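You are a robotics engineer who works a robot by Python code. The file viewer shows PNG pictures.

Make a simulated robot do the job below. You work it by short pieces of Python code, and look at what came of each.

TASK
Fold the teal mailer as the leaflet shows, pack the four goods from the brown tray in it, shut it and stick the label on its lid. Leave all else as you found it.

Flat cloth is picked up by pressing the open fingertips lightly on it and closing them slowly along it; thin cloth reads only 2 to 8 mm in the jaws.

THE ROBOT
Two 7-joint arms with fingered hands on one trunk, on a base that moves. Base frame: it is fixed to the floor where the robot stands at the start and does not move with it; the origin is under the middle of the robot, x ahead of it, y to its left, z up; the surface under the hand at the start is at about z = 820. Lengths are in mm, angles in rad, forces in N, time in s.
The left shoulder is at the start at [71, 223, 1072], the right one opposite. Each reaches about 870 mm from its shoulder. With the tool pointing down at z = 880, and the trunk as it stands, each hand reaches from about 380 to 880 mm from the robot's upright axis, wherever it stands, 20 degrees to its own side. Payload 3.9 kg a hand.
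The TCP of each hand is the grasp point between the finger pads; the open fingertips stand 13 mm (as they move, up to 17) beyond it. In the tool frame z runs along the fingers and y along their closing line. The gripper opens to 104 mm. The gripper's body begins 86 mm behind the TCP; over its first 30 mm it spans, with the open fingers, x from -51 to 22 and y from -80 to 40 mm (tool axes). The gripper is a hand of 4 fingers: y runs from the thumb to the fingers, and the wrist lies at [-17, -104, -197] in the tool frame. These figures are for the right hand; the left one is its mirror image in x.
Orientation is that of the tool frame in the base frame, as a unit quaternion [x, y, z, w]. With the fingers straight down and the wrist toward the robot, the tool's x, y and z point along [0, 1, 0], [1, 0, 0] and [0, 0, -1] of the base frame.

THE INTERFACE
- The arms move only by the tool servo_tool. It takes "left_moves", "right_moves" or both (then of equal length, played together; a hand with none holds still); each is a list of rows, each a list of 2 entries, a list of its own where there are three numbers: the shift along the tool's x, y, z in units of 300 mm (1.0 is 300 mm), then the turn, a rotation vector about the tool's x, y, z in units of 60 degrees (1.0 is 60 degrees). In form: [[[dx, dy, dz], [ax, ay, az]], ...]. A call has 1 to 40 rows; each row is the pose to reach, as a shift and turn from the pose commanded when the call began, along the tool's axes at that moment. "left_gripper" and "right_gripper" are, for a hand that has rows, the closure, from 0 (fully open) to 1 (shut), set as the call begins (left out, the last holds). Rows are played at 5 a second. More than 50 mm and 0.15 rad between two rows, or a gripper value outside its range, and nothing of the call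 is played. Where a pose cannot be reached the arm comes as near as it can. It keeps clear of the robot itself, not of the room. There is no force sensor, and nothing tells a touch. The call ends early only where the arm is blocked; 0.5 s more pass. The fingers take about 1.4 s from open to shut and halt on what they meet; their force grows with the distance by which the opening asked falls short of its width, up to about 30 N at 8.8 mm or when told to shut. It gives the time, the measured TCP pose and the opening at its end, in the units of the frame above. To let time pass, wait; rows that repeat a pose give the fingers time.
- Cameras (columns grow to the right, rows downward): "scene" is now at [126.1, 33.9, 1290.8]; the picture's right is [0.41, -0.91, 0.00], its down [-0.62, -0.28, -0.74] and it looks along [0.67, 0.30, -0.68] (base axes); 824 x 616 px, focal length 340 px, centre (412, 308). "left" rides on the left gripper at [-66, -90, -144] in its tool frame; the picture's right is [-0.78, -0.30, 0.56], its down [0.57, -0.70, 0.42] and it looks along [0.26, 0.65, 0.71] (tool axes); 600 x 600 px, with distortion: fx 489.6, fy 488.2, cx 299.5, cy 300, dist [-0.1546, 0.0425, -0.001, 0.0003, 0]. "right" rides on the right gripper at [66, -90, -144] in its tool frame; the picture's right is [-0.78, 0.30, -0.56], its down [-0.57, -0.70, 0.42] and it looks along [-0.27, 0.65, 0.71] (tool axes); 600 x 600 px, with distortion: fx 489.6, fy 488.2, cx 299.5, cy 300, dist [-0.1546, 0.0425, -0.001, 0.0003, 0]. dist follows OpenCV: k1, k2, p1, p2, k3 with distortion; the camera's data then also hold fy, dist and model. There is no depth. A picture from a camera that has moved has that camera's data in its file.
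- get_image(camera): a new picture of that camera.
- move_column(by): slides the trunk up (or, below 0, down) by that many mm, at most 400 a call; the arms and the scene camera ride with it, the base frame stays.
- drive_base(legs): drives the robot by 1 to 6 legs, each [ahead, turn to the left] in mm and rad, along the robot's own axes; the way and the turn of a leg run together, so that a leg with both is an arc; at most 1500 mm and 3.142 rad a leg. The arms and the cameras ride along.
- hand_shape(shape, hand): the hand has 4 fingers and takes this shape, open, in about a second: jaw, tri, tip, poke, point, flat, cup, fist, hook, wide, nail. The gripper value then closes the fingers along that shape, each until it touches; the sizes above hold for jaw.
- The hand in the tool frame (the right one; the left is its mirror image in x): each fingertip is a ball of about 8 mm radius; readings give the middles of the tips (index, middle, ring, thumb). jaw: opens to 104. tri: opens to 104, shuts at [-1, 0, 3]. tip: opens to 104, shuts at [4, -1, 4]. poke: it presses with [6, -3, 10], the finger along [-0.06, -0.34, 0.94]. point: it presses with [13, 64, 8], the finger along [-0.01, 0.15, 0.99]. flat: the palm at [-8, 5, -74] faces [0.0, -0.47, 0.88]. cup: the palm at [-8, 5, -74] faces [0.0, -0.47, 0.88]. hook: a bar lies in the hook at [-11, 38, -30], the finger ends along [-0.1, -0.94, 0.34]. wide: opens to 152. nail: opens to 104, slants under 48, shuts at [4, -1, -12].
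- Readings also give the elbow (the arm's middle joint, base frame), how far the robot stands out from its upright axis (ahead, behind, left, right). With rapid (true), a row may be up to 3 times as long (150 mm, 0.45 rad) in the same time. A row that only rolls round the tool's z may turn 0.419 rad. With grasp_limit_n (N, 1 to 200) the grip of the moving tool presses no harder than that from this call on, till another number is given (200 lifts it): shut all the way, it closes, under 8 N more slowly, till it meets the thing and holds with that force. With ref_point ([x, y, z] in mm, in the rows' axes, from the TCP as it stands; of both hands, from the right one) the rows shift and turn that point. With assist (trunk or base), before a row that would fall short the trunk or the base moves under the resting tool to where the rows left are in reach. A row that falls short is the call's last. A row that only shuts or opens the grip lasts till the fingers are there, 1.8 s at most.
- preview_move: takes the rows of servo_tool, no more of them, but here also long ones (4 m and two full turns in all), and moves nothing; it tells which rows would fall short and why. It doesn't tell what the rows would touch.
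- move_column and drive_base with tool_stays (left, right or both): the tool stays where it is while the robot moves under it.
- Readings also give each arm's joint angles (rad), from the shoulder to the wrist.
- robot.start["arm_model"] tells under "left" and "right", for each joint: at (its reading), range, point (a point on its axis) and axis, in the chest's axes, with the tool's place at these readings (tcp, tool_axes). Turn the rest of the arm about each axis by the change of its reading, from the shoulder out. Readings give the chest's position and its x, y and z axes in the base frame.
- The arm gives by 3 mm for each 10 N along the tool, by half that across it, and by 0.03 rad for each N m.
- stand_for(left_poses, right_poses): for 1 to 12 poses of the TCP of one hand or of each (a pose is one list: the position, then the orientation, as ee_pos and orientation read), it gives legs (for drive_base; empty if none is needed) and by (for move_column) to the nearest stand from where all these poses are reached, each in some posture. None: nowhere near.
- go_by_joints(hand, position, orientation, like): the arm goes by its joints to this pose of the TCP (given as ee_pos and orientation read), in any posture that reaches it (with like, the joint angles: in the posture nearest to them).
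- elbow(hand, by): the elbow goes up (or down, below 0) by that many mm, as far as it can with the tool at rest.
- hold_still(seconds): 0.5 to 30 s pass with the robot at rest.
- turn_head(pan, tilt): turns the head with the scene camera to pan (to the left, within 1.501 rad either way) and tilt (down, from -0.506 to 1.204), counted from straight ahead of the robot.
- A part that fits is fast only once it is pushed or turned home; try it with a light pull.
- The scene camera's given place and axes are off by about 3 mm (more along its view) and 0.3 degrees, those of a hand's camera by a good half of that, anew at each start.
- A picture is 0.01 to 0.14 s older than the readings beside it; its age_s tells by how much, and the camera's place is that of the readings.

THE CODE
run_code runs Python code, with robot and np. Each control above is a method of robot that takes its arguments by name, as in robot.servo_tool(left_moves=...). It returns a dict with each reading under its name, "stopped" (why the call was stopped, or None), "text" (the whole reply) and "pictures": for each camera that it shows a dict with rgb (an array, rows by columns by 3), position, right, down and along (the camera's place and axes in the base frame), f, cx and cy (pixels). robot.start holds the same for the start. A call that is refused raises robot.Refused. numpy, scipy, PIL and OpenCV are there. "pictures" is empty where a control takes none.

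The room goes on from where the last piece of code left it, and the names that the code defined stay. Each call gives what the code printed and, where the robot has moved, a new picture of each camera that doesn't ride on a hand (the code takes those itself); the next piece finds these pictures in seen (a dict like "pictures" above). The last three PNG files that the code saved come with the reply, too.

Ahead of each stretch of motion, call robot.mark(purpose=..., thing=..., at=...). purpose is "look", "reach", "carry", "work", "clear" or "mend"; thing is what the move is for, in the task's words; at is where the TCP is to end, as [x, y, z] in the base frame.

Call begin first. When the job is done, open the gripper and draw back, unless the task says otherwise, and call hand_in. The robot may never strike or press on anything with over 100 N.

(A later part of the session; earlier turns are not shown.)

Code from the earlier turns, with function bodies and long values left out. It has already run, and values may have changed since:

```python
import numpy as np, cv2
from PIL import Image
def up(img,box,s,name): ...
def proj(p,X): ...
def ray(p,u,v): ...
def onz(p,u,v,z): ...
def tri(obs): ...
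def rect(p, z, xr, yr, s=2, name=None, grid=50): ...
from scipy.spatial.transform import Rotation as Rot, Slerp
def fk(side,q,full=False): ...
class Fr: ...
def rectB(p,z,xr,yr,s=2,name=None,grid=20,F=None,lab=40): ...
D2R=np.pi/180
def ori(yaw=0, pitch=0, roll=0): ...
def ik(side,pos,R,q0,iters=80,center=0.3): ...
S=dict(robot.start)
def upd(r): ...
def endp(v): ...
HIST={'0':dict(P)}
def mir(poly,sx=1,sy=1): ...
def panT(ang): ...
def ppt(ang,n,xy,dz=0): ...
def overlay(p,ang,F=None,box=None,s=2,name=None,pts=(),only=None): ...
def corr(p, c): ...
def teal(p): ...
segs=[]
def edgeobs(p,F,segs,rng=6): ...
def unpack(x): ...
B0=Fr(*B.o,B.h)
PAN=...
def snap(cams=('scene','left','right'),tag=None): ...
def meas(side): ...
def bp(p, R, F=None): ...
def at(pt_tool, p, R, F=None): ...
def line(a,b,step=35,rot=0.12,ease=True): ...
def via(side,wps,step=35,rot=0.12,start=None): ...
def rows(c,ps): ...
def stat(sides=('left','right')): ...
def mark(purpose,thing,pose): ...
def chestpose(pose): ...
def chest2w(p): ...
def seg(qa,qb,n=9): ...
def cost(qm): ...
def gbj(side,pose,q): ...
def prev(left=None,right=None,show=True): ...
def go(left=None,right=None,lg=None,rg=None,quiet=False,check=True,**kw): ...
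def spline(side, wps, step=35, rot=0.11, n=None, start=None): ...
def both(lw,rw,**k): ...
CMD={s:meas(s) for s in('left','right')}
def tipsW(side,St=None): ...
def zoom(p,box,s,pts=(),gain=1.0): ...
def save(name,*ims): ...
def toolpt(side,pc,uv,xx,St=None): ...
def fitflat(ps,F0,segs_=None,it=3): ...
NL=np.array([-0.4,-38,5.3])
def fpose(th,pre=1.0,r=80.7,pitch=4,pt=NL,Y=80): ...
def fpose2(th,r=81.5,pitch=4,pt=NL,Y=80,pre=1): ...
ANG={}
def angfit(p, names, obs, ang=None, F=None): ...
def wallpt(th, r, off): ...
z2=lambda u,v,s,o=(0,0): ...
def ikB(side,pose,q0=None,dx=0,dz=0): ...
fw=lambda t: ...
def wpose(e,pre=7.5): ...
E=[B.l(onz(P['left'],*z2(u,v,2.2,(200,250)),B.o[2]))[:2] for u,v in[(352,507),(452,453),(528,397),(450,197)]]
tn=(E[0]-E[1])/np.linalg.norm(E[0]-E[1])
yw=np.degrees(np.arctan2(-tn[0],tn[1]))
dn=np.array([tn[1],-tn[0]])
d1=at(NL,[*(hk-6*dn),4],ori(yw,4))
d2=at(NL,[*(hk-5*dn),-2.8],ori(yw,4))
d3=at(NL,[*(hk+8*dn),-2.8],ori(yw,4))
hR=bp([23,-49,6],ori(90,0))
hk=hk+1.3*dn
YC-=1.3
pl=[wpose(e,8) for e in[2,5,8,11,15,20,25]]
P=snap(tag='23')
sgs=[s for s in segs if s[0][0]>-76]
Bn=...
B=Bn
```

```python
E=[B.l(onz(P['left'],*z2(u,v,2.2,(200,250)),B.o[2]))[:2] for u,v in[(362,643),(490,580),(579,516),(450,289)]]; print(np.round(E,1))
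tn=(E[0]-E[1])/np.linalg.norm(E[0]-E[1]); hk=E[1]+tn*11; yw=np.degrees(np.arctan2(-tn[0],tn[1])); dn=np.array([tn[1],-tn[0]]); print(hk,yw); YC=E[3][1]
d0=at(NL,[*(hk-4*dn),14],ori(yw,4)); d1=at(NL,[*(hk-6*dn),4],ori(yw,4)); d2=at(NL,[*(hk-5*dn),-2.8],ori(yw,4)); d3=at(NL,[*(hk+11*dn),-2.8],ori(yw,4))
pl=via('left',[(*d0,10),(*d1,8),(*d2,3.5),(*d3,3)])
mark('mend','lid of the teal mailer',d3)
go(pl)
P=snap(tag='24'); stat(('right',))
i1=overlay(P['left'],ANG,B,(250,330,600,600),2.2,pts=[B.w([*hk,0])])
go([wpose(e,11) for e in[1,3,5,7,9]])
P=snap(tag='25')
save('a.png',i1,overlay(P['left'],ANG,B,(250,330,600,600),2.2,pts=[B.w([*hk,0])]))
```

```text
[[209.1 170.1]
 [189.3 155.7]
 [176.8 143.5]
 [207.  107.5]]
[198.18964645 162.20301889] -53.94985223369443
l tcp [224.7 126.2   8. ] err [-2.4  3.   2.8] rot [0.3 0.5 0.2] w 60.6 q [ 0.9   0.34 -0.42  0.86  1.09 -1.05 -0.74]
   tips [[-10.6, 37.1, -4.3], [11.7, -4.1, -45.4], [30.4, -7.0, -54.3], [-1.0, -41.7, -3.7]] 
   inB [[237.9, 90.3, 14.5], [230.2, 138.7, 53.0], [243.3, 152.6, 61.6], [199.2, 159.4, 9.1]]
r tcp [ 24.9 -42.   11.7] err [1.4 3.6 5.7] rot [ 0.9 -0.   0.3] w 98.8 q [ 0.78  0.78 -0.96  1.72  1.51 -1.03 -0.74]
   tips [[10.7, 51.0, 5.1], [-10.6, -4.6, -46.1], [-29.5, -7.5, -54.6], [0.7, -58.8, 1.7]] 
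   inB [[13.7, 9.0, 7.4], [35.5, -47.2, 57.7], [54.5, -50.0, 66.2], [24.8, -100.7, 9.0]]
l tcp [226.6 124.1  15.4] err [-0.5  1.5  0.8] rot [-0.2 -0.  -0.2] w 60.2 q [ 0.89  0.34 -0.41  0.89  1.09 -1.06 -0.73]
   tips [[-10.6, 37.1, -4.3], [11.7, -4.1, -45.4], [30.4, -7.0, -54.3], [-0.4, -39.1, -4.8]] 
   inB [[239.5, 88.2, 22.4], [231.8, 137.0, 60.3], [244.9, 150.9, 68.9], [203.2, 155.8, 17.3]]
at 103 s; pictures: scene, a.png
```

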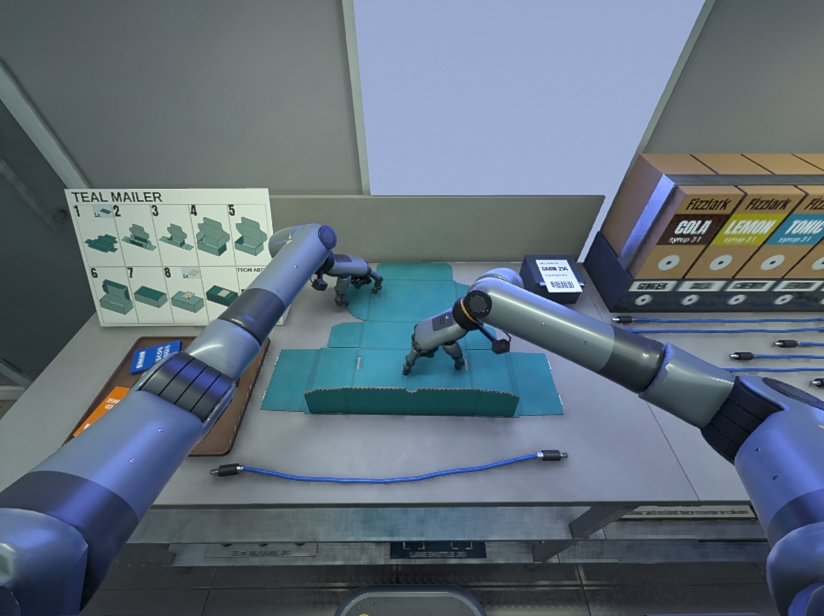

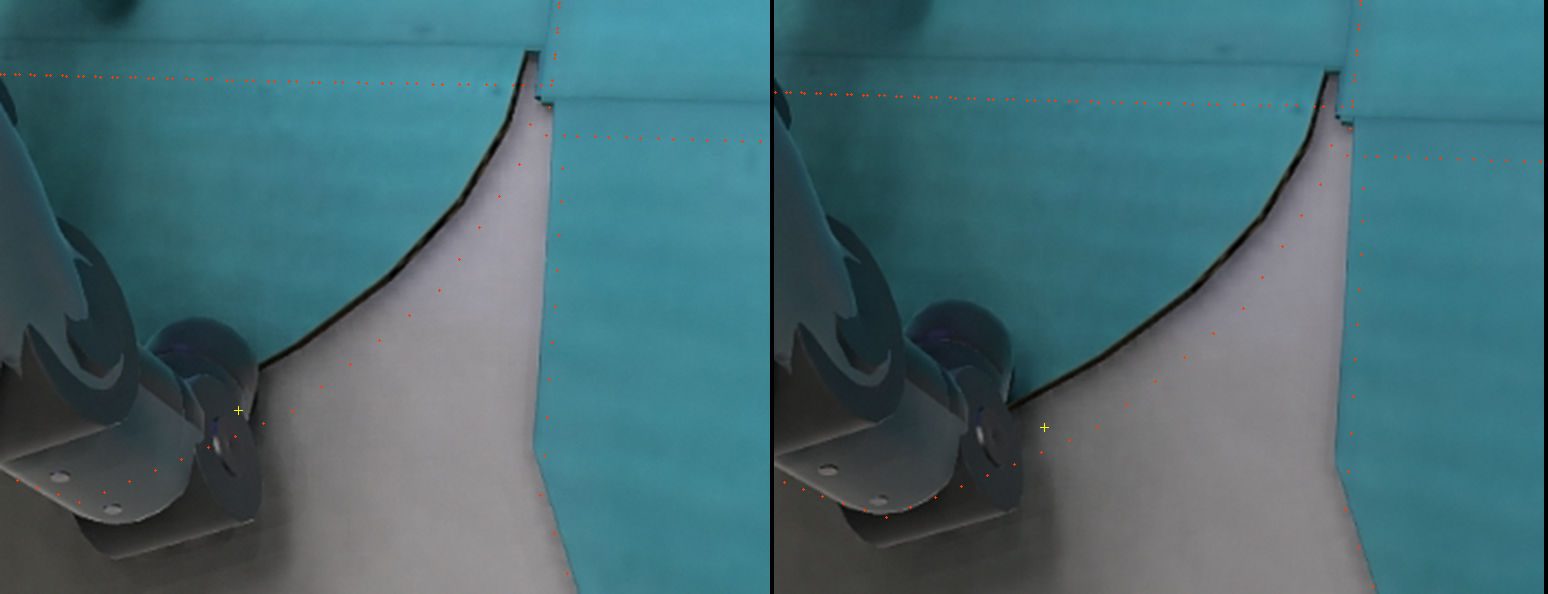

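```python
B=fitflat([P['scene']],B,sgs)
tL=bp([265,135,75],ori(0,0)); tR=bp([-73,30,115],ori(0,0))
for nm,side,po in[('L hover','left',tL),('L low','left',bp([295,135,5],ori(0,0))),('L low2','left',bp([295,135,15],ori(5,8))),('L top','left',bp([30,135,190],ori(-20,10))),('L end','left',bp([-110,140,90],ori(-45,0))),('R pinch','right',bp([-73,30,58],ori(0,0))),('R hold','right',bp([-10,-248,10],ori(40,0)))]:
    q,e,m,pts=ikB(side,po); print('  ',nm,round(e),round(m,2),q.round(1),'wrist',pts[5].round(),'elbow',pts[3].round())
l0=CMD['left']; r0=CMD['right']
pl,pr=both([(l0[0]+[0,0,30],l0[1]),tL],[(r0[0]+[0,0,45],r0[1]),bp([-20,-20,115],ori(55,0)),tR])
mark('mend','front wall of the teal mailer',tR)
go(pl,pr,lg=0,rg=0.0)
upd(robot.hand_shape(shape='jaw',hand='right')); upd(robot.hand_shape(shape='hook',hand='left')); stat()
P=snap(tag='26')
save('a.png',zoom(P['left'],(0,0,600,600),1.2,tipsW('left'),1.3),overlay(P['right'],ANG,B,None,1.2))
```

```text
[110] shift [-1.2 -2.6  0. ] deg -0.95 rms 0.26
   L hover 0 0.77 [ 1.   0.4 -0.7  1.   0.5 -1.1  0.6] wrist [161. 152. 272.] elbow [-171.  264.  252.]
   L low 0 0.35 [ 1.3  0.2 -1.5  0.4  1.3 -0.6  0.6] wrist [191. 152. 202.] elbow [-145.  193.  301.]
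   L low2 0 0.63 [ 1.   0.2 -0.8  0.7  0.3 -0.8  0.8] wrist [163. 140. 195.] elbow [-172.  225.  241.]
   L top 0 0.19 [ 0.4  0.8 -0.4  2.3  0.5 -1.4  0.6] wrist [-93. 198. 365.] elbow [-316.  406.  193.]
   L end 32 0.0 [-0.1  0.9 -0.4  2.5  0.7 -1.3  0.1] wrist [-164.  232.  276.] elbow [-435.  438.  191.]
   R pinch 0 0.27 [ 0.4  0.3 -1.1  2.1 -0.1 -1.7  1.2] wrist [-178.   13.  255.] elbow [-306. -280.  122.]
   R hold 0 0.37 [ 0.2  1.4 -0.7  2.1  1.  -0.6  0.2] wrist [ -79. -328.  207.] elbow [-364. -504.  316.]
l tcp [264.5 133.6  76.7] err [-0.5 -1.4  1.7] rot [-0.3  0.1  0.1] w 98.9 q [ 0.92  0.25 -0.47  0.98  0.32 -1.13  0.52]
   tips [[-12.1, 56.9, 4.5], [11.7, -4.1, -45.4], [30.4, -7.0, -54.3], [0.3, -60.0, 0.9]] 
   inB [[321.4, 121.6, 72.2], [260.4, 145.5, 122.0], [257.5, 164.2, 130.8], [204.5, 133.8, 75.8]]
r tcp [-70.3  29.2 113.8] err [ 2.7 -0.8 -1.2] rot [-0.2 -0.   0.1] w 95.7 q [ 0.71  0.48 -1.16  2.24  0.22 -1.87  1.45]
   tips [[12.0, 58.0, 3.3], [-10.6, -4.6, -46.1], [-29.5, -7.5, -54.6], [0.8, -59.6, 1.1]] 
   inB [[-12.4, 41.3, 110.4], [-74.9, 18.7, 159.9], [-77.8, -0.2, 168.4], [-129.9, 29.8, 112.6]]
l tcp [264.5 133.7  76.6] err [-0.5 -1.3  1.6] rot [-0.3  0.1  0.1] w 39.9 q [ 0.92  0.25 -0.47  0.98  0.32 -1.13  0.52]
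   tips [[-10.9, 35.8, -13.7], [11.0, 40.2, -8.2], [32.9, 33.6, -13.9], [-48.5, 48.2, -40.8]] 
   inB [[300.3, 122.9, 90.3], [304.7, 144.8, 84.7], [298.0, 166.7, 90.3], [312.9, 85.5, 117.5]]
r tcp [-70.4  29.5 113.8] err [ 2.6 -0.5 -1.2] rot [-0.2 -0.   0.1] w 95.2 q [ 0.71  0.48 -1.16  2.24  0.22 -1.87  1.45]
   tips [[12.1, 56.9, 3.3], [-10.6, 59.8, 3.9], [-35.0, 59.8, 0.4], [0.8, -59.6, 1.1]] 
   inB [[-13.5, 41.7, 110.4], [-10.6, 19.0, 109.9], [-10.5, -5.4, 113.5], [-130.0, 30.1, 112.6]]
at 112 s; pictures: scene, a.png
```

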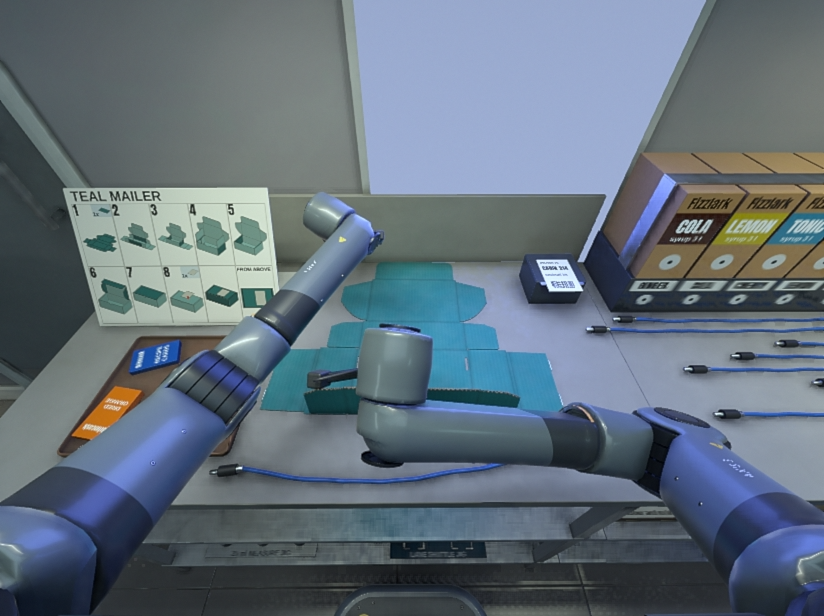

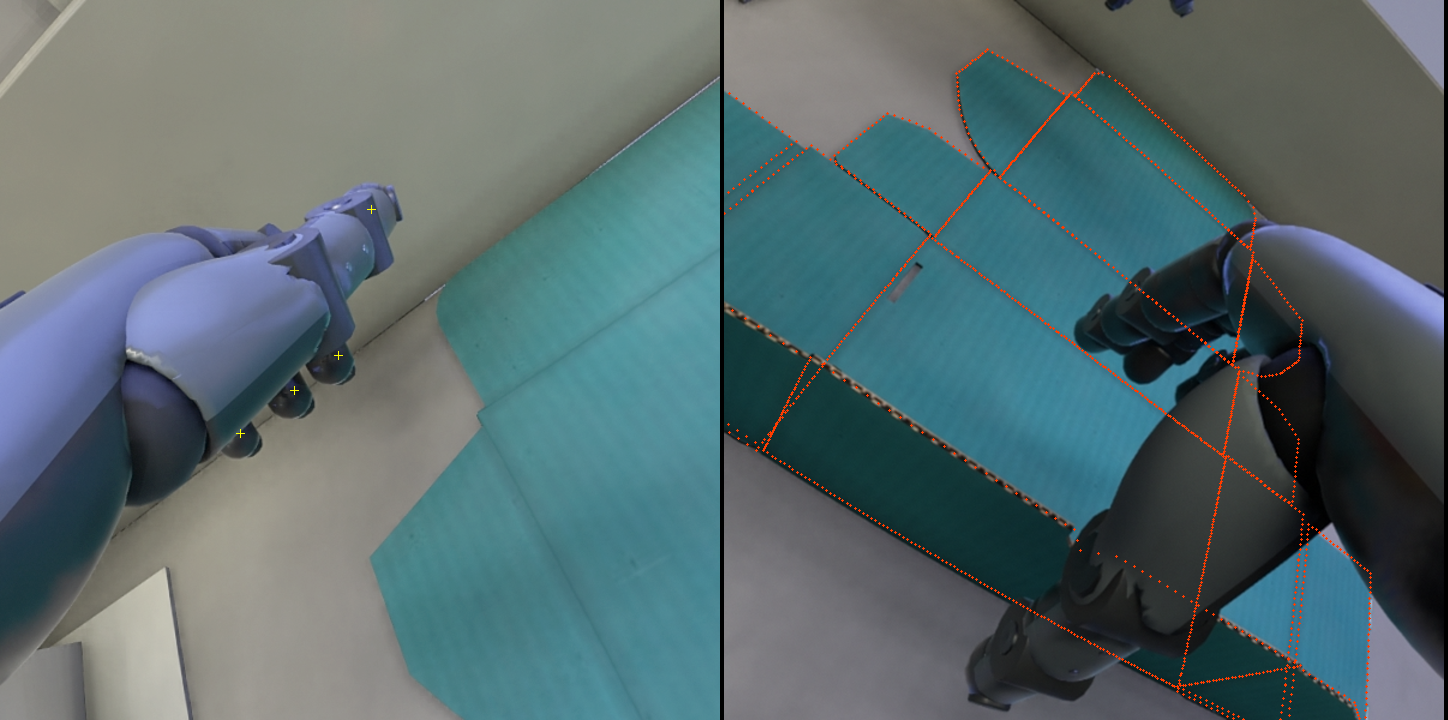

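```python
CMD={s:meas(s) for s in('left','right')}
FI=np.array([-12,105,-19.])
tL=at(FI,[215,185,65],ori(-60,15)); tR=bp([-73.5,30,58],ori(0,-3))
q,e,m,pts=ikB('left',tL); print(round(e),round(m,2),q.round(1),'wrist',pts[5].round(),pts[6].round(),'elbow',pts[3].round())
pl,pr=both([tL],[tR])
mark('reach','front wall of the teal mailer',tR)
go(pl,pr,rg=0.55)
upd(robot.hand_shape(shape='flat',hand='left')); stat(('left',))
P=snap(tag='27')
save('a.png',zoom(P['left'],(0,0,600,600),1.2,tipsW('left'),1.3),overlay(P['right'],ANG,B,None,1.2))
save('b.png',zoom(P['scene'],(170,220,420,400),5,tipsW('left'),1.3))
```

```text
0 0.82 [ 0.7  0.7 -0.3  1.   1.5 -1.2 -1.2] wrist [116. 414. 182.] [137. 377. 148.] elbow [-231.  364.  227.]
l tcp [179.2 276.8  18. ] err [ 2.1  2.3 -1.5] rot [-0.  -0.4 -0.1] w 39.9 q [ 0.68  0.61 -0.2   1.    1.48 -1.22 -1.17]
   tips [[-9.7, 34.0, -16.5], [11.3, 37.9, -9.3], [33.1, 32.0, -14.9], [-49.9, 47.5, -40.9]] 
   inB [[184.9, 247.2, 42.7], [205.9, 252.8, 36.9], [221.2, 269.9, 40.9], [153.2, 221.4, 69.6]]
r tcp [-75.   31.6  59.5] err [-1.5  1.6  1.5] rot [0.1 0.2 0.1] w 46.2 q [ 0.65  0.5  -1.22  2.15  0.18 -1.74  1.48]
   tips [[9.9, 30.2, 3.7], [-11.0, 31.3, 3.8], [-32.1, 32.3, -0.5], [-0.3, -32.3, 2.6]] 
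   inB [[-45.1, 41.6, 54.1], [-43.9, 20.7, 53.9], [-42.7, -0.4, 58.1], [-107.4, 31.2, 58.7]]
l tcp [179.2 276.7  17.9] err [ 2.1  2.2 -1.6] rot [ 0.  -0.1  0. ] w 96.2 q [ 0.68  0.6  -0.2   1.    1.47 -1.22 -1.17]
   tips [[-15.8, 93.0, -22.4], [10.7, 100.7, -13.8], [37.8, 92.4, -18.0], [-43.7, 55.0, -46.5]] 
   inB [[207.5, 196.1, 63.6], [235.3, 200.9, 57.3], [254.2, 222.4, 59.3], [161.8, 219.3, 77.0]]
at 116 s; pictures: scene, a.png, b.png
```

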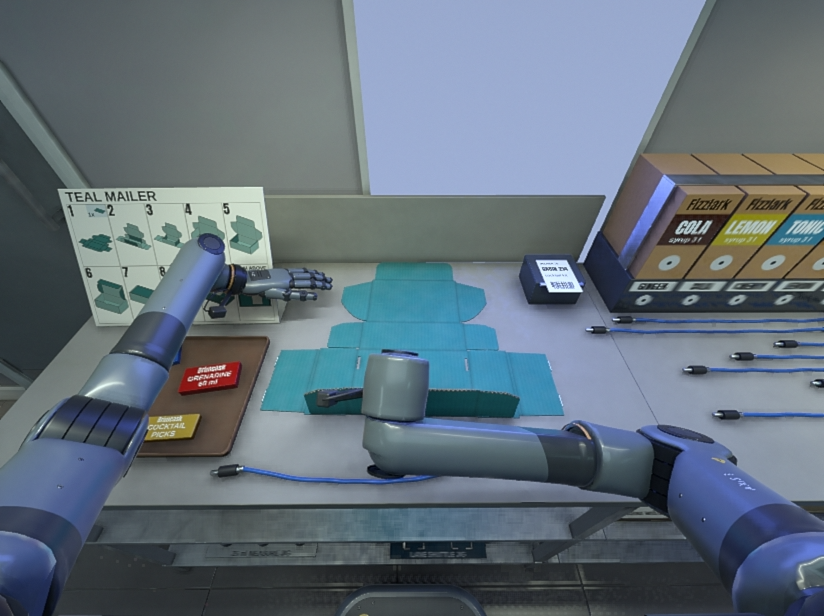

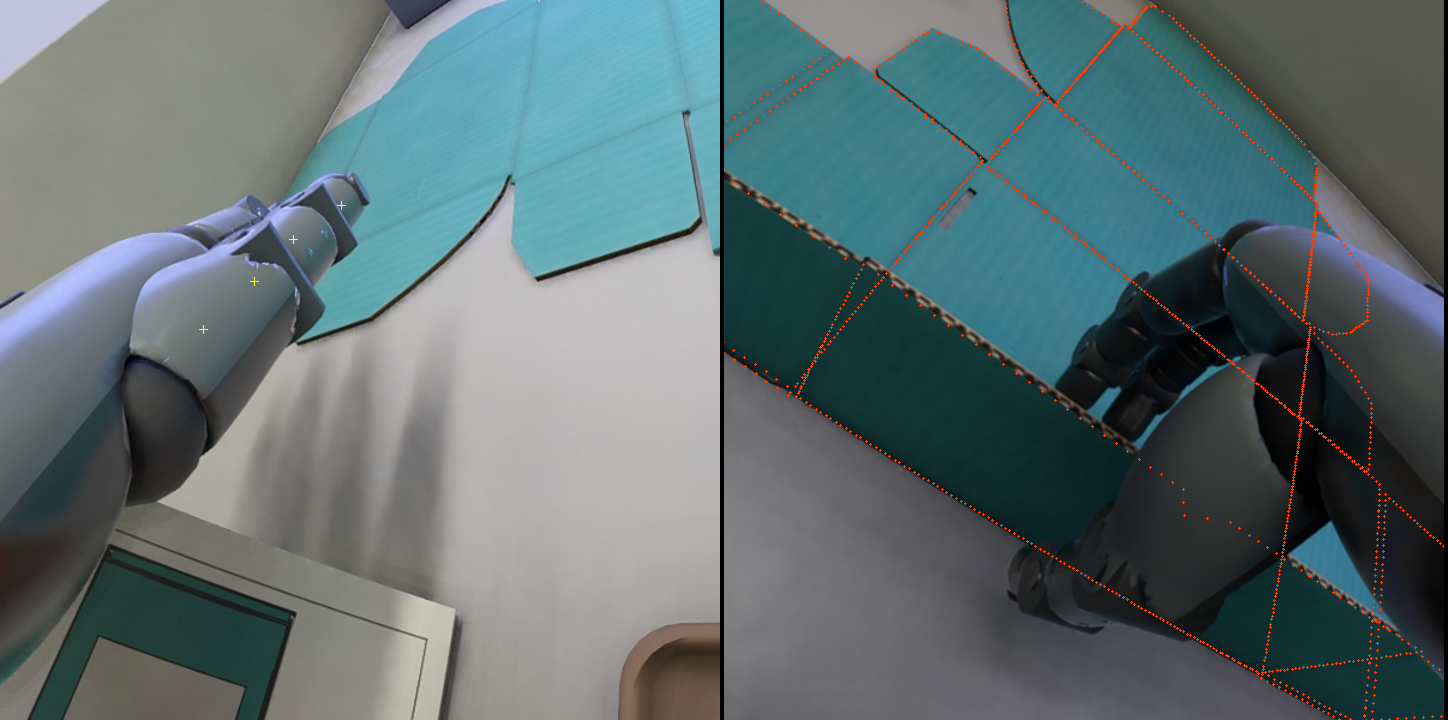

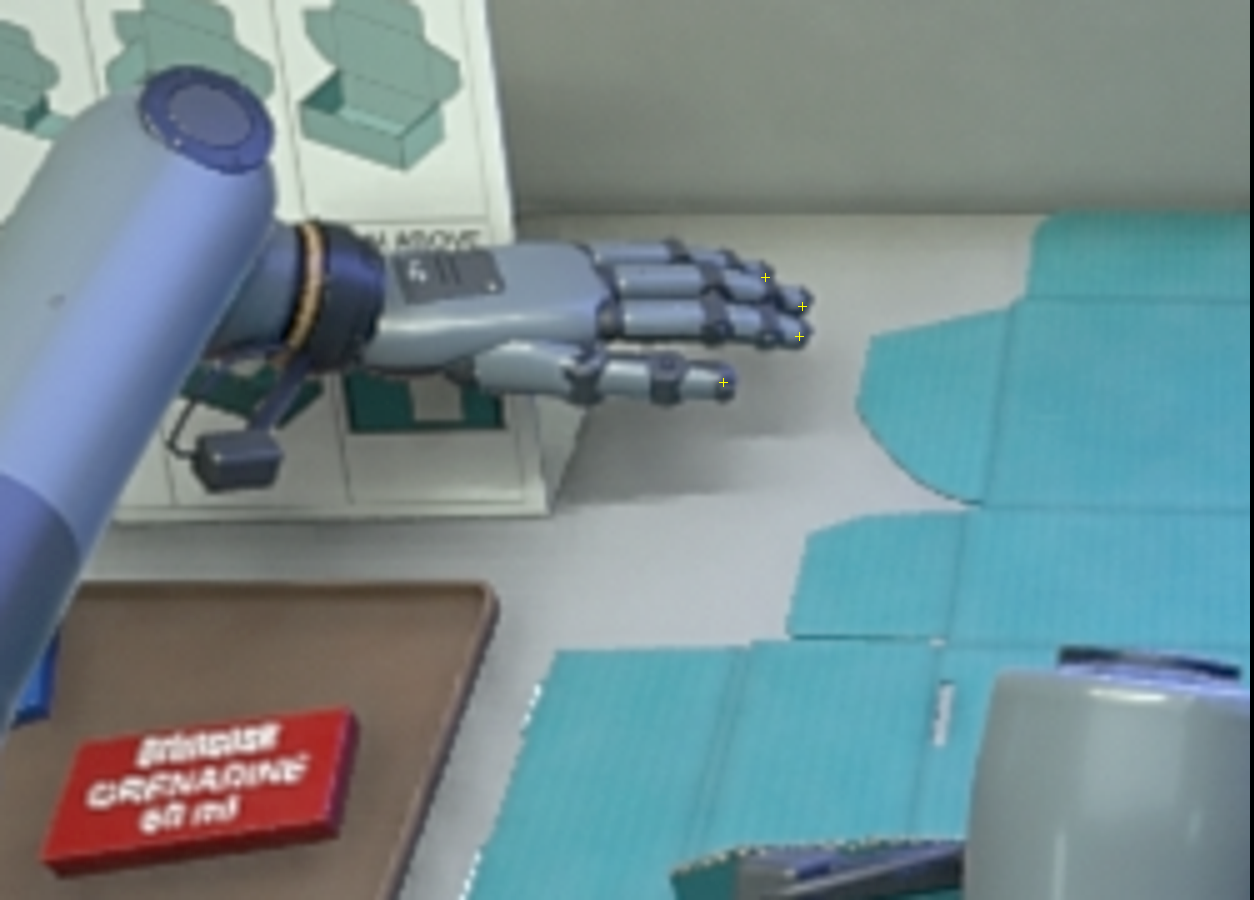

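```python
sp=P['scene']; zs=lambda u,v:z2(u,v,5,(170,220))
for nm,uv,xx in[('MCP',(610,320),-13),('PIP',(715,322),-14),('DIP',(768,330),-15),('tip',(799,336),-15.8),('mMCP',(606,280),11),('rMCP',(585,258),34),('cam',(235,462),-66),('ring',(330,292),17)]:
    print(nm,toolpt('left',sp,zs(*uv),xx).round())
p,R=meas('left')
for nm,a,b in[('CMC',(470,362),(165,430)),('MP',(585,378),(282,277)),('IP',(665,378),(325,218))]:
    X,e=tri([(sp,*zs(*a)),(P['left'],*z2(*b,1.2))]); print(nm,(R.T@(X-p)).round(),e)
print('leaflet corner',B0.l(onz(sp,*zs(549,512),B0.o[2]+4)).round(), B0.l(onz(P['left'],*z2(457,607,1.2),B0.o[2]+4)).round())
print('B in B0',B0.l(B.o).round(1),np.degrees(B.h-B0.h))
# right hand joints from picture 19 (left camera) and its own camera
S19=HIST['19S']; pl19=HIST['19']['left']; pr19=HIST['19']['right']
for nm,uv,xx in[('idx MCP',(1203-724,85),12),('idx PIP',(1225-724,205),12),('idx DIP',(1245-724,252),12),('mid PIP',(1238-724,150),-11),('mid DIP',(1300-724,130),-11)]:
    print(nm,toolpt('right',pl19,z2(*uv,1.2),xx,S19).round())
```

```text
MCP [-13.  29. -83.]
PIP [-14.  65. -53.]
DIP [-15.  83. -34.]
tip [-16.  93. -22.]
mMCP [ 11.  35. -84.]
rMCP [ 34.  30. -82.]
cam [ -66. -104. -154.]
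ring [  17.  -58. -142.]
CMC [-12. -29. -96.] [array([0.5, 1. ]), array([-13.2,  -0.2])]
MP [-31.   7. -76.] [array([0.1, 0.4]), array([-3.9, -0.6])]
IP [-41.  35. -61.] [array([0.1, 0.6]), array([-4.2, -0.7])]
leaflet corner [154. 303.   4.] [154. 299.   4.]
B in B0 [-1.7 -6.9  0. ] -1.3074169473698167
idx MCP [ 12.  32. -79.]
idx PIP [ 12.  48. -34.]
idx DIP [12. 51. -9.]
mid PIP [-11.  29. -37.]
mid DIP [-11.   3. -26.]
at 116 s; pictures: none, as the robot has not moved
```

```python
def chain(base,tip,slant,L,sg):
    # planar finger in y-z; sg=+1 fingers, -1 thumb; slant>0 inward
    base=np.array(base,float); tip=np.array(tip,float); d=np.array([0,-sg*np.sin(slant*D2R),np.cos(slant*D2R)])
    dip=tip-L[2]*d; v=(dip-base)[1:]; D=np.linalg.norm(v); a=np.clip((L[0]**2-L[1]**2+D*D)/(2*D),-L[0],L[0]); h=np.sqrt(max(L[0]**2-a*a,0)); u=v/D; n=sg*np.array([u[1],-u[0]])
    pp=base[1:]+a*u+h*n; return [base,np.array([(base[0]+tip[0])/2,*pp]),dip,tip]
MCP=[(-12,30,-81),(11,34,-83),(34,30,-82)]; CMC=(-2,-30,-92)
def handmodel(shape,w=104,tips=None):
    # left hand; list of (name, centre, radius)
    caps=[]
    def fing(nm,J,R): 
        for i in range(3): caps.append((nm+str(i),J[i],J[i+1],R[i],R[i+1]))
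    FR=(12,11,9.5,8); TR=(18,15,11,9)
    curl=lambda x:[np.array(v,float) for v in[(x,32,-82),(x,29,-37),(x,3,-28),(x,-5,-47)]]
    if shape=='flat':
        for nm,m,t in zip('imr',MCP,[(-15.8,93,-22.4),(10.7,100.7,-13.8),(37.8,92.4,-18)]):
            m=np.array(m,float);t=np.array(t); fing(nm,[m,m+(t-m)*.53+[0,2,-2],m+(t-m)*.82+[0,1,-1],t],FR)
        fing('t',[np.array(v,float) for v in[(-12,-29,-96),(-31,7,-76),(-41,35,-61),(-43.7,55,-46.5)]],TR)
    else:
        y=w/2+8
        if shape=='nail':
            z=np.interp(w,[0,45,60,80,104],[-12,-12.5,-4,1,2]); si=np.interp(w,[45,60,104],[47,25,-17]); st=np.interp(w,[45,60,104],[63,40,-17])
        else: z=3; si=np.interp(w,[0,104],[15,-17]); st=np.interp(w,[0,104],[15,-17])
        fing('i',chain(MCP[0],(np.interp(w,[0,104],[-7,-12]),y,z),si,(47,26,15.5),1),FR)
        fing('t',chain(CMC,(0,-y-1,z-1),st,(46,30,24),-1),TR)
        if shape=='jaw':
            fing('m',chain(MCP[1],(11,y,4),si,(49,27,16),1),FR); fing('r',chain(MCP[2],(np.interp(w,[0,104],[30,35]),y,0),si,(47,26,15.5),1),FR)
        else: fing('m',curl(11),FR); fing('r',curl(32),FR)
    for x in(-10,11,34): caps.append(('palm',np.array([x*.6+6,-40,-122.]),np.array([x,26,-85.]),20,14))
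    caps+=[('flange',np.array([17,-58,-140.]),np.array([17,-90,-180.]),33,36),('cam',np.array([-66,-96,-150.]),np.array([-70,-108,-162.]),20,20),('brk',np.array([0,-65,-145.]),np.array([-60,-105,-165.]),9,9)]
    out=[]
    for nm,a,b,ra,rb in caps:
        n=max(2,int(np.linalg.norm(b-a)/9)+1)
        for t in np.linspace(0,1,n): out.append((nm,a+(b-a)*t,ra+(rb-ra)*t))
    return [o[0] for o in out],np.array([o[1] for o in out]),np.array([o[2] for o in out])
def body(side,pose,hm,q=None):
    N,C,Rr=hm; C=C*[1 if side=='left' else -1,1,1]; W=C@pose[1].T+pose[0]; N=list(N); Rr=list(Rr); W=list(W)
    if q is not None:
        _,_,pts,axs=fk(side,q,True); off=axs[5]*(62 if side=='left' else -62)
        for nm,a,b,r in[('wrist',pts[5]-off*.1,pts[5]+off*1.15,46),('fore',pts[3],pts[5]+off,45),('upper',pts[1],pts[3],55)]:
            for t in np.linspace(0,1,max(3,int(np.linalg.norm(b-a)/25))): N.append(nm); W.append(chest2w(a+(b-a)*t)); Rr.append(r)
    return N,np.array(W),np.array(Rr)
def dpoly(X,V):
    n=np.cross(V[1]-V[0],V[2]-V[0]); k=2
    while np.linalg.norm(n)<1e-3: k+=1; n=np.cross(V[1]-V[0],V[k]-V[0])
    n=n/np.linalg.norm(n); h=(X-V[0])@n; Q=X-h[:,None]*n; de=np.full(len(X),1e9); sg=[]
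    for a,b in zip(V,np.roll(V,-1,0)):
        e=b-a; t=np.clip((X-a)@e/(e@e),0,1); de=np.minimum(de,np.linalg.norm(X-a-t[:,None]*e,axis=1)); sg.append(np.cross(e,Q-a)@n)
    sg=np.array(sg); ins=(sg>=0).all(0)|(sg<=0).all(0)
    return np.where(ins,np.abs(h),de)
def dbox(X,lo,hi): return np.linalg.norm(np.maximum(0,np.maximum(np.array(lo)-X,X-np.array(hi))),axis=1)
LEAF=np.array([[152,299,0],[302,303,266],[285,720,266],[138,715,0.]])
def obst(W):
    X=B0.l(W)
    return {'table':np.where(X[:,0]>-235,X[:,2]+2.5,dbox(X,[-228,-2000,-45],[381,720,-2.5])),'leaflet':np.minimum(dpoly(X,LEAF),dbox(X,[150,299,-3],[350,715,3])),'tray':dbox(X,[-152,308,-3],[116,612,14]),'goods':dbox(X,[-130,338,0],[105,605,36]),
            'disp':dbox(X,[183,-420,-3],[325,-295,78]),'wall':dbox(X,[385,-600,-900],[450,2000,190])}
def panels(ang,F=None):
    F=F or B; T=panT(ang); out={}
    for n,(par,hp,ax,poly) in PAN.items():
        if n=='F': poly=[poly[0],poly[1],poly[5],poly[6]]
        R,t=T[n]; out[n]=F.w(np.array([[x,y,-1.25] for x,y in poly],float)@R.T+t)
    return out
def check(side,ps,hm,ang=None,other=None,thr=12,every=1,arm=True,skip=(),F=None):
    q=np.array(S[side+'_joint angles']); res={}; mm=9
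    for k,pose in list(enumerate(ps))[::every]+[(len(ps)-1,ps[-1])]:
        if arm: q,e,m=ik(side,*chestpose(pose),q,14); mm=min(mm,m if e<3 else -e)
        N,W,Rr=body(side,pose,hm,q if arm else None); D=obst(W)
        a=ang(k) if callable(ang) else ang
        if a is not None:
            for n,V in panels(a,F).items(): D[n]=dpoly(W,V)-1.25
        if other is not None:
            o=other(k) if callable(other) else other
            D['other']=(np.linalg.norm(W[:,None]-o[1][None],axis=2)-o[2][None]).min(1)
        for n,d in D.items():
            if n in skip: continue
            d=d-Rr; i=d.argmin()
            if n not in res or d[i]<res[n][0]: res[n]=(d[i],N[i],k)
    print(side,'jm',round(mm,2),{n:(int(round(v[0])),v[1],v[2]) for n,v in res.items() if v[0]<thr})
def now(side,hm): return body(side,CMD[side],hm,np.array(S[side+'_joint angles']))
HF=handmodel('flat'); TT=np.array([-43.7,55,-46.5])
CMD={s:meas(s) for s in('left','right')}
check('left',[CMD['left']],HF,ANG,thr=30)
N,W,Rr=now('left',HF); N2,W2,R2=now('right',handmodel('jaw',46))
im=np.array(Image.fromarray(sp['rgb']).resize((1648,1232),Image.BICUBIC))
for X,r in zip(list(W)+list(W2),list(Rr)+list(R2)):
    uv=proj(sp,X); dd=(X-sp['position'])@sp['along']
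    if dd>100: cv2.circle(im,(int(uv[0]*2),int(uv[1]*2)),int(2*r*sp['f']/dd),(255,255,0),1)
Image.fromarray(im[400:1100,100:1400]).save('a.png')
pre=at(TT,[135,205,27],ori(-48,18)); mid=at(TT,[140,205,70],ori(-52,16))
pl=spline('left',[mid,pre],step=15); check('left',pl,HF,ANG,thr=30)
def kpose(K):
    r=np.interp(K,[28,135],[71,68]); Y=np.interp(K,[28,60,135],[107,103,103]); off=11.5
    c,s=np.cos(K*D2R),np.sin(K*D2R)
    return at(TT,[77+r*c+off*s,Y,r*s-off*c],ori(np.interp(K,[28,60,90,140],[-55,-70,-78,-70]),np.interp(K,[28,60,140],[18,16,10])))
for K in[32,45,60,75,90,105,120,135,142]:
    print(K,end=' '); check('left',[kpose(K)],HF,{**ANG,'K':K,'wL':20,'eKL':20},thr=15)
```

```text
left jm 0.79 {'leaflet': (-5, 'palm', 0)}
left jm 0.85 {'table': (5, 'm2', 5), 'leaflet': (8, 'palm', 0), 'tray': (22, 't0', 5), 'goods': (12, 'flange', 5), 'eKL': (22, 't2', 5), 'wL': (16, 'm2', 5)}
32 left jm 0.87 {'table': (5, 'm2', 0), 'K': (-7, 't2', 0), 'lid': (4, 't2', 0), 'eKL': (-13, 't0', 0), 'wL': (-2, 'i0', 0)}
45 left jm 0.88 {'K': (-7, 't2', 0), 'lid': (2, 't2', 0), 'eKL': (-11, 't0', 0), 'wL': (0, 'palm', 0)}
60 left jm 0.83 {'K': (-5, 't2', 0), 'lid': (0, 't2', 0), 'eKL': (-8, 't1', 0), 'wL': (0, 't1', 0)}
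75 left jm 0.77 {'K': (-4, 't2', 0), 'lid': (1, 't2', 0), 'eKL': (-5, 't1', 0), 'wL': (0, 't1', 0)}
90 left jm 0.71 {'K': (-2, 't2', 0), 'lid': (2, 't2', 0), 'eKL': (-2, 't1', 0), 'wL': (2, 't1', 0)}
105 left jm 0.75 {'K': (-1, 't2', 0), 'lid': (2, 't2', 0), 'eKL': (-1, 't2', 0), 'wL': (3, 't2', 0)}
120 left jm 0.78 {'K': (0, 't2', 0), 'lid': (3, 't2', 0), 'eKL': (1, 't2', 0), 'wL': (4, 't2', 0)}
135 left jm 0.82 {'K': (0, 't2', 0), 'lid': (4, 't2', 0), 'eKL': (2, 't2', 0), 'wL': (5, 't2', 0)}
142 left jm 0.83 {'K': (0, 't2', 0), 'lid': (5, 't2', 0), 'eKL': (2, 't2', 0), 'wL': (5, 't2', 0)}
at 116 s; pictures: a.png
```

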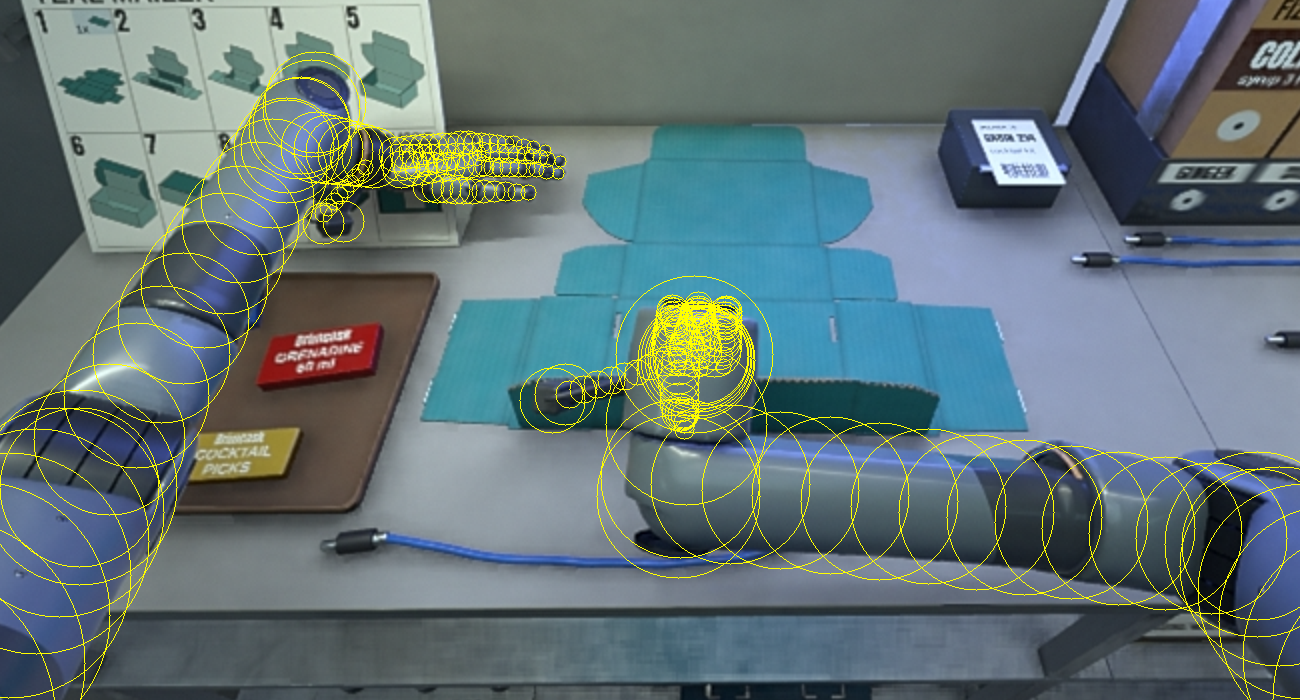

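```python
mark('reach','back wall of the teal mailer',pre)
go(pl,quiet=True)
g=CMD['right']
mark('work','front wall of the teal mailer',g)
go(None,[g],rg=1.0,grasp_limit_n=12)
def rollpose(pose,a,piv=(-77,-190,-2)):
    Rw=B.R@Rot.from_euler('x',a*D2R).as_matrix()@B.R.T; c=B.w(piv); return c+Rw@(pose[0]-c),Rw@pose[1]
pr=[rollpose(g,a) for a in[1,2.5,4.5,6.5,8,9]]
go(None,pr); stat(('left',))
P=snap(tag='28')
save('a.png',zoom(P['left'],(150,0,600,450),2,[],1.3))
```

```text
r tcp [-75.   31.6  59.4] err [ 0.2  0.1 -0.1] rot [-0.2 -0.   0.2] w 0.1 q [ 0.65  0.5  -1.22  2.15  0.18 -1.74  1.48]
   tips [[6.4, 3.8, 3.6], [-10.6, 6.0, 3.4], [-30.1, 3.1, 1.8], [-0.9, -11.4, 2.3]] 
   inB [[-71.4, 38.0, 55.5], [-69.2, 21.0, 55.6], [-71.9, 1.5, 57.4], [-86.5, 30.6, 57.7]]
r tcp [-75.   19.5  91.8] err [ 0.2  0.4 -1.6] rot [ 0.2  0.1 -0.1] w 0.1 q [ 0.58  0.61 -1.11  2.3   0.23 -1.66  1.49]
   tips [[7.2, 3.3, 4.0], [-11.3, 4.8, 1.7], [-30.5, 3.0, 0.9], [-0.9, -11.1, 2.9]] 
   inB [[-72.0, 27.3, 88.8], [-70.3, 8.7, 88.0], [-72.1, -10.4, 85.8], [-86.3, 19.0, 89.4]]
l tcp [140.9 262.3 -34.6] err [-1.2 -0.2 -0.4] rot [ 0.1  0.1 -0.2] w 96.2 q [ 0.38  0.58 -0.17  1.33  1.36 -0.97 -0.96]
   tips [[-16.6, 95.6, -24.2], [10.5, 106.0, -19.6], [38.5, 97.4, -23.4], [-40.4, 55.9, -47.3]] 
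   inB [[184.2, 188.9, 17.8], [212.0, 198.6, 16.6], [226.6, 224.2, 17.6], [136.6, 206.5, 27.5]]
at 122 s; pictures: scene, a.png
```

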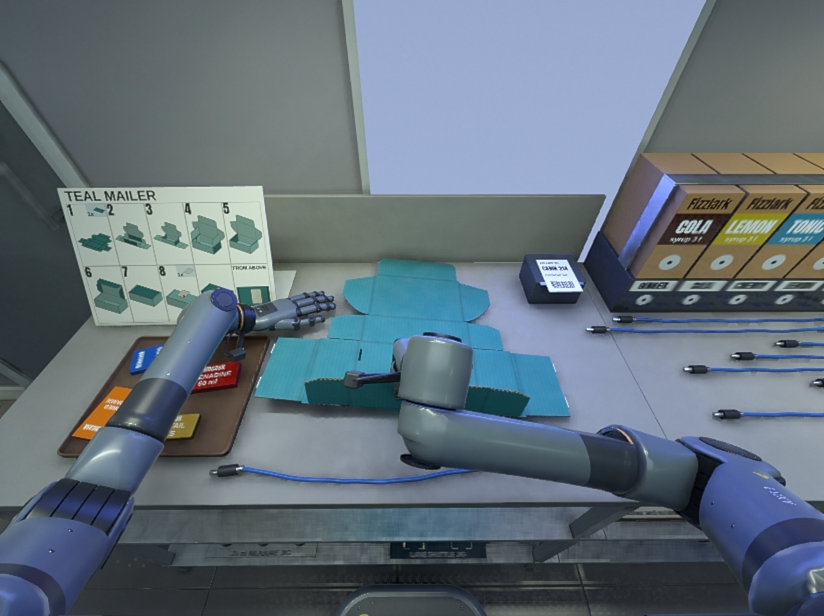

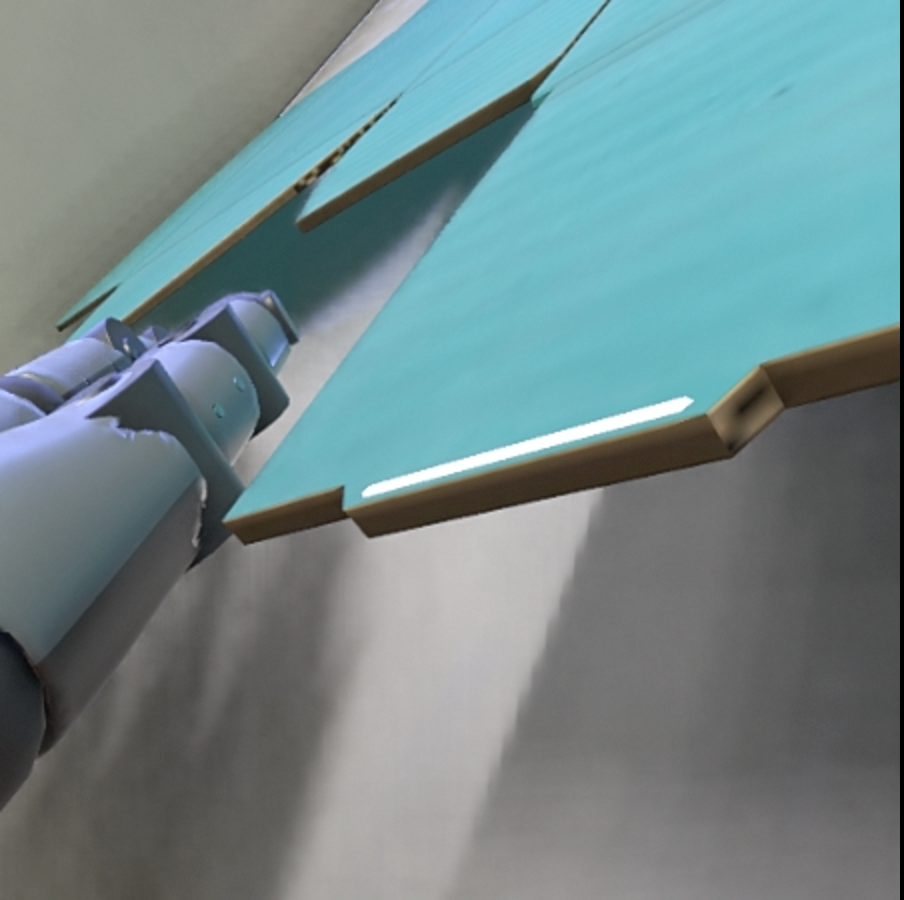

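```python
lp=P['left']; sp=P['scene']
def ony(p,uv,Y):
    o=B.l(p['position']); d=B.R.T@ray(p,*uv); return o+d*(Y-o[1])/d[1]
def onx(p,uv,X):
    o=B.l(p['position']); d=B.R.T@ray(p,*uv); return o+d*(X-o[0])/d[0]
print('cam',B.l(lp['position']).round())
print('ear far',onx(lp,z2(298,221,2,(150,0)),140).round(),'ear near',onx(lp,z2(556,60,2,(150,0)),82).round(),'side corner',onx(lp,z2(225,520,2,(150,0)),71.5).round(),'tab',onx(lp,z2(765,364,2,(150,0)),25).round(), 'tuck',onx(lp,z2(57,327,2,(150,0)),370).round())
save('a.png',zoom(sp,(220,240,590,440),3.5))
```

```text
cam [  7. 314.  77.]
ear far [140. 175.  34.] ear near [ 82. 169.  36.] side corner [ 72. 275.  46.] tab [ 25. 276.  49.] tuck [370.  87.  18.]
at 122 s; pictures: a.png
```

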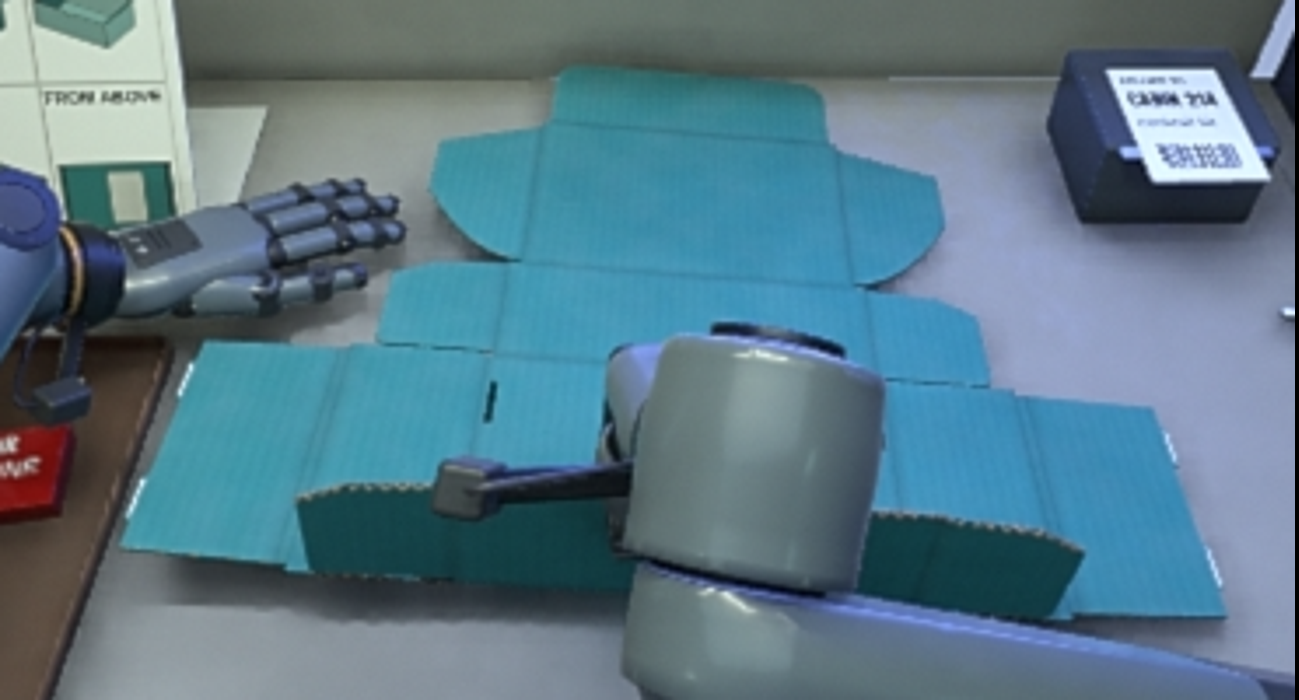

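```python
top=rollpose(g,11.5)
pr=[rollpose(g,a) for a in[10,11,11.5]]
pl=via('left',[(*at(TT,[143,198,26],ori(-50,13)),4)],rot=0.04)
mark('work','back wall of the teal mailer',at(TT,[150,95,26],ori(-56,14)))
go(pl,pr,quiet=True)
pl=spline('left',[at(TT,[147,150,26],ori(-53,13)),at(TT,[150,95,26],ori(-56,14))],step=13)
check('left',pl,HF,None,thr=15)
go(pl)
P=snap(tag='29')
save('a.png',zoom(P['scene'],(220,240,590,440),2.6),zoom(P['left'],(100,0,600,500),1.1,[],1.3))
```

```text
left jm 0.94 {'table': (-1, 'm2', 0)}
l tcp [161.4 153.  -31.6] err [-1.2 -1.4  0.8] rot [-0.1  0.7  0.2] w 0.0 q [ 0.55  0.45 -0.34  1.25  1.23 -0.99 -0.86]
   tips [[-17.3, 95.8, -24.4], [10.8, 105.6, -18.3], [38.5, 97.4, -23.4], [-41.2, 56.1, -47.0]] 
   inB [[196.7, 71.4, 14.9], [226.1, 78.1, 11.0], [243.8, 101.3, 13.7], [152.3, 94.3, 27.8]]
at 125 s; pictures: scene, a.png
```

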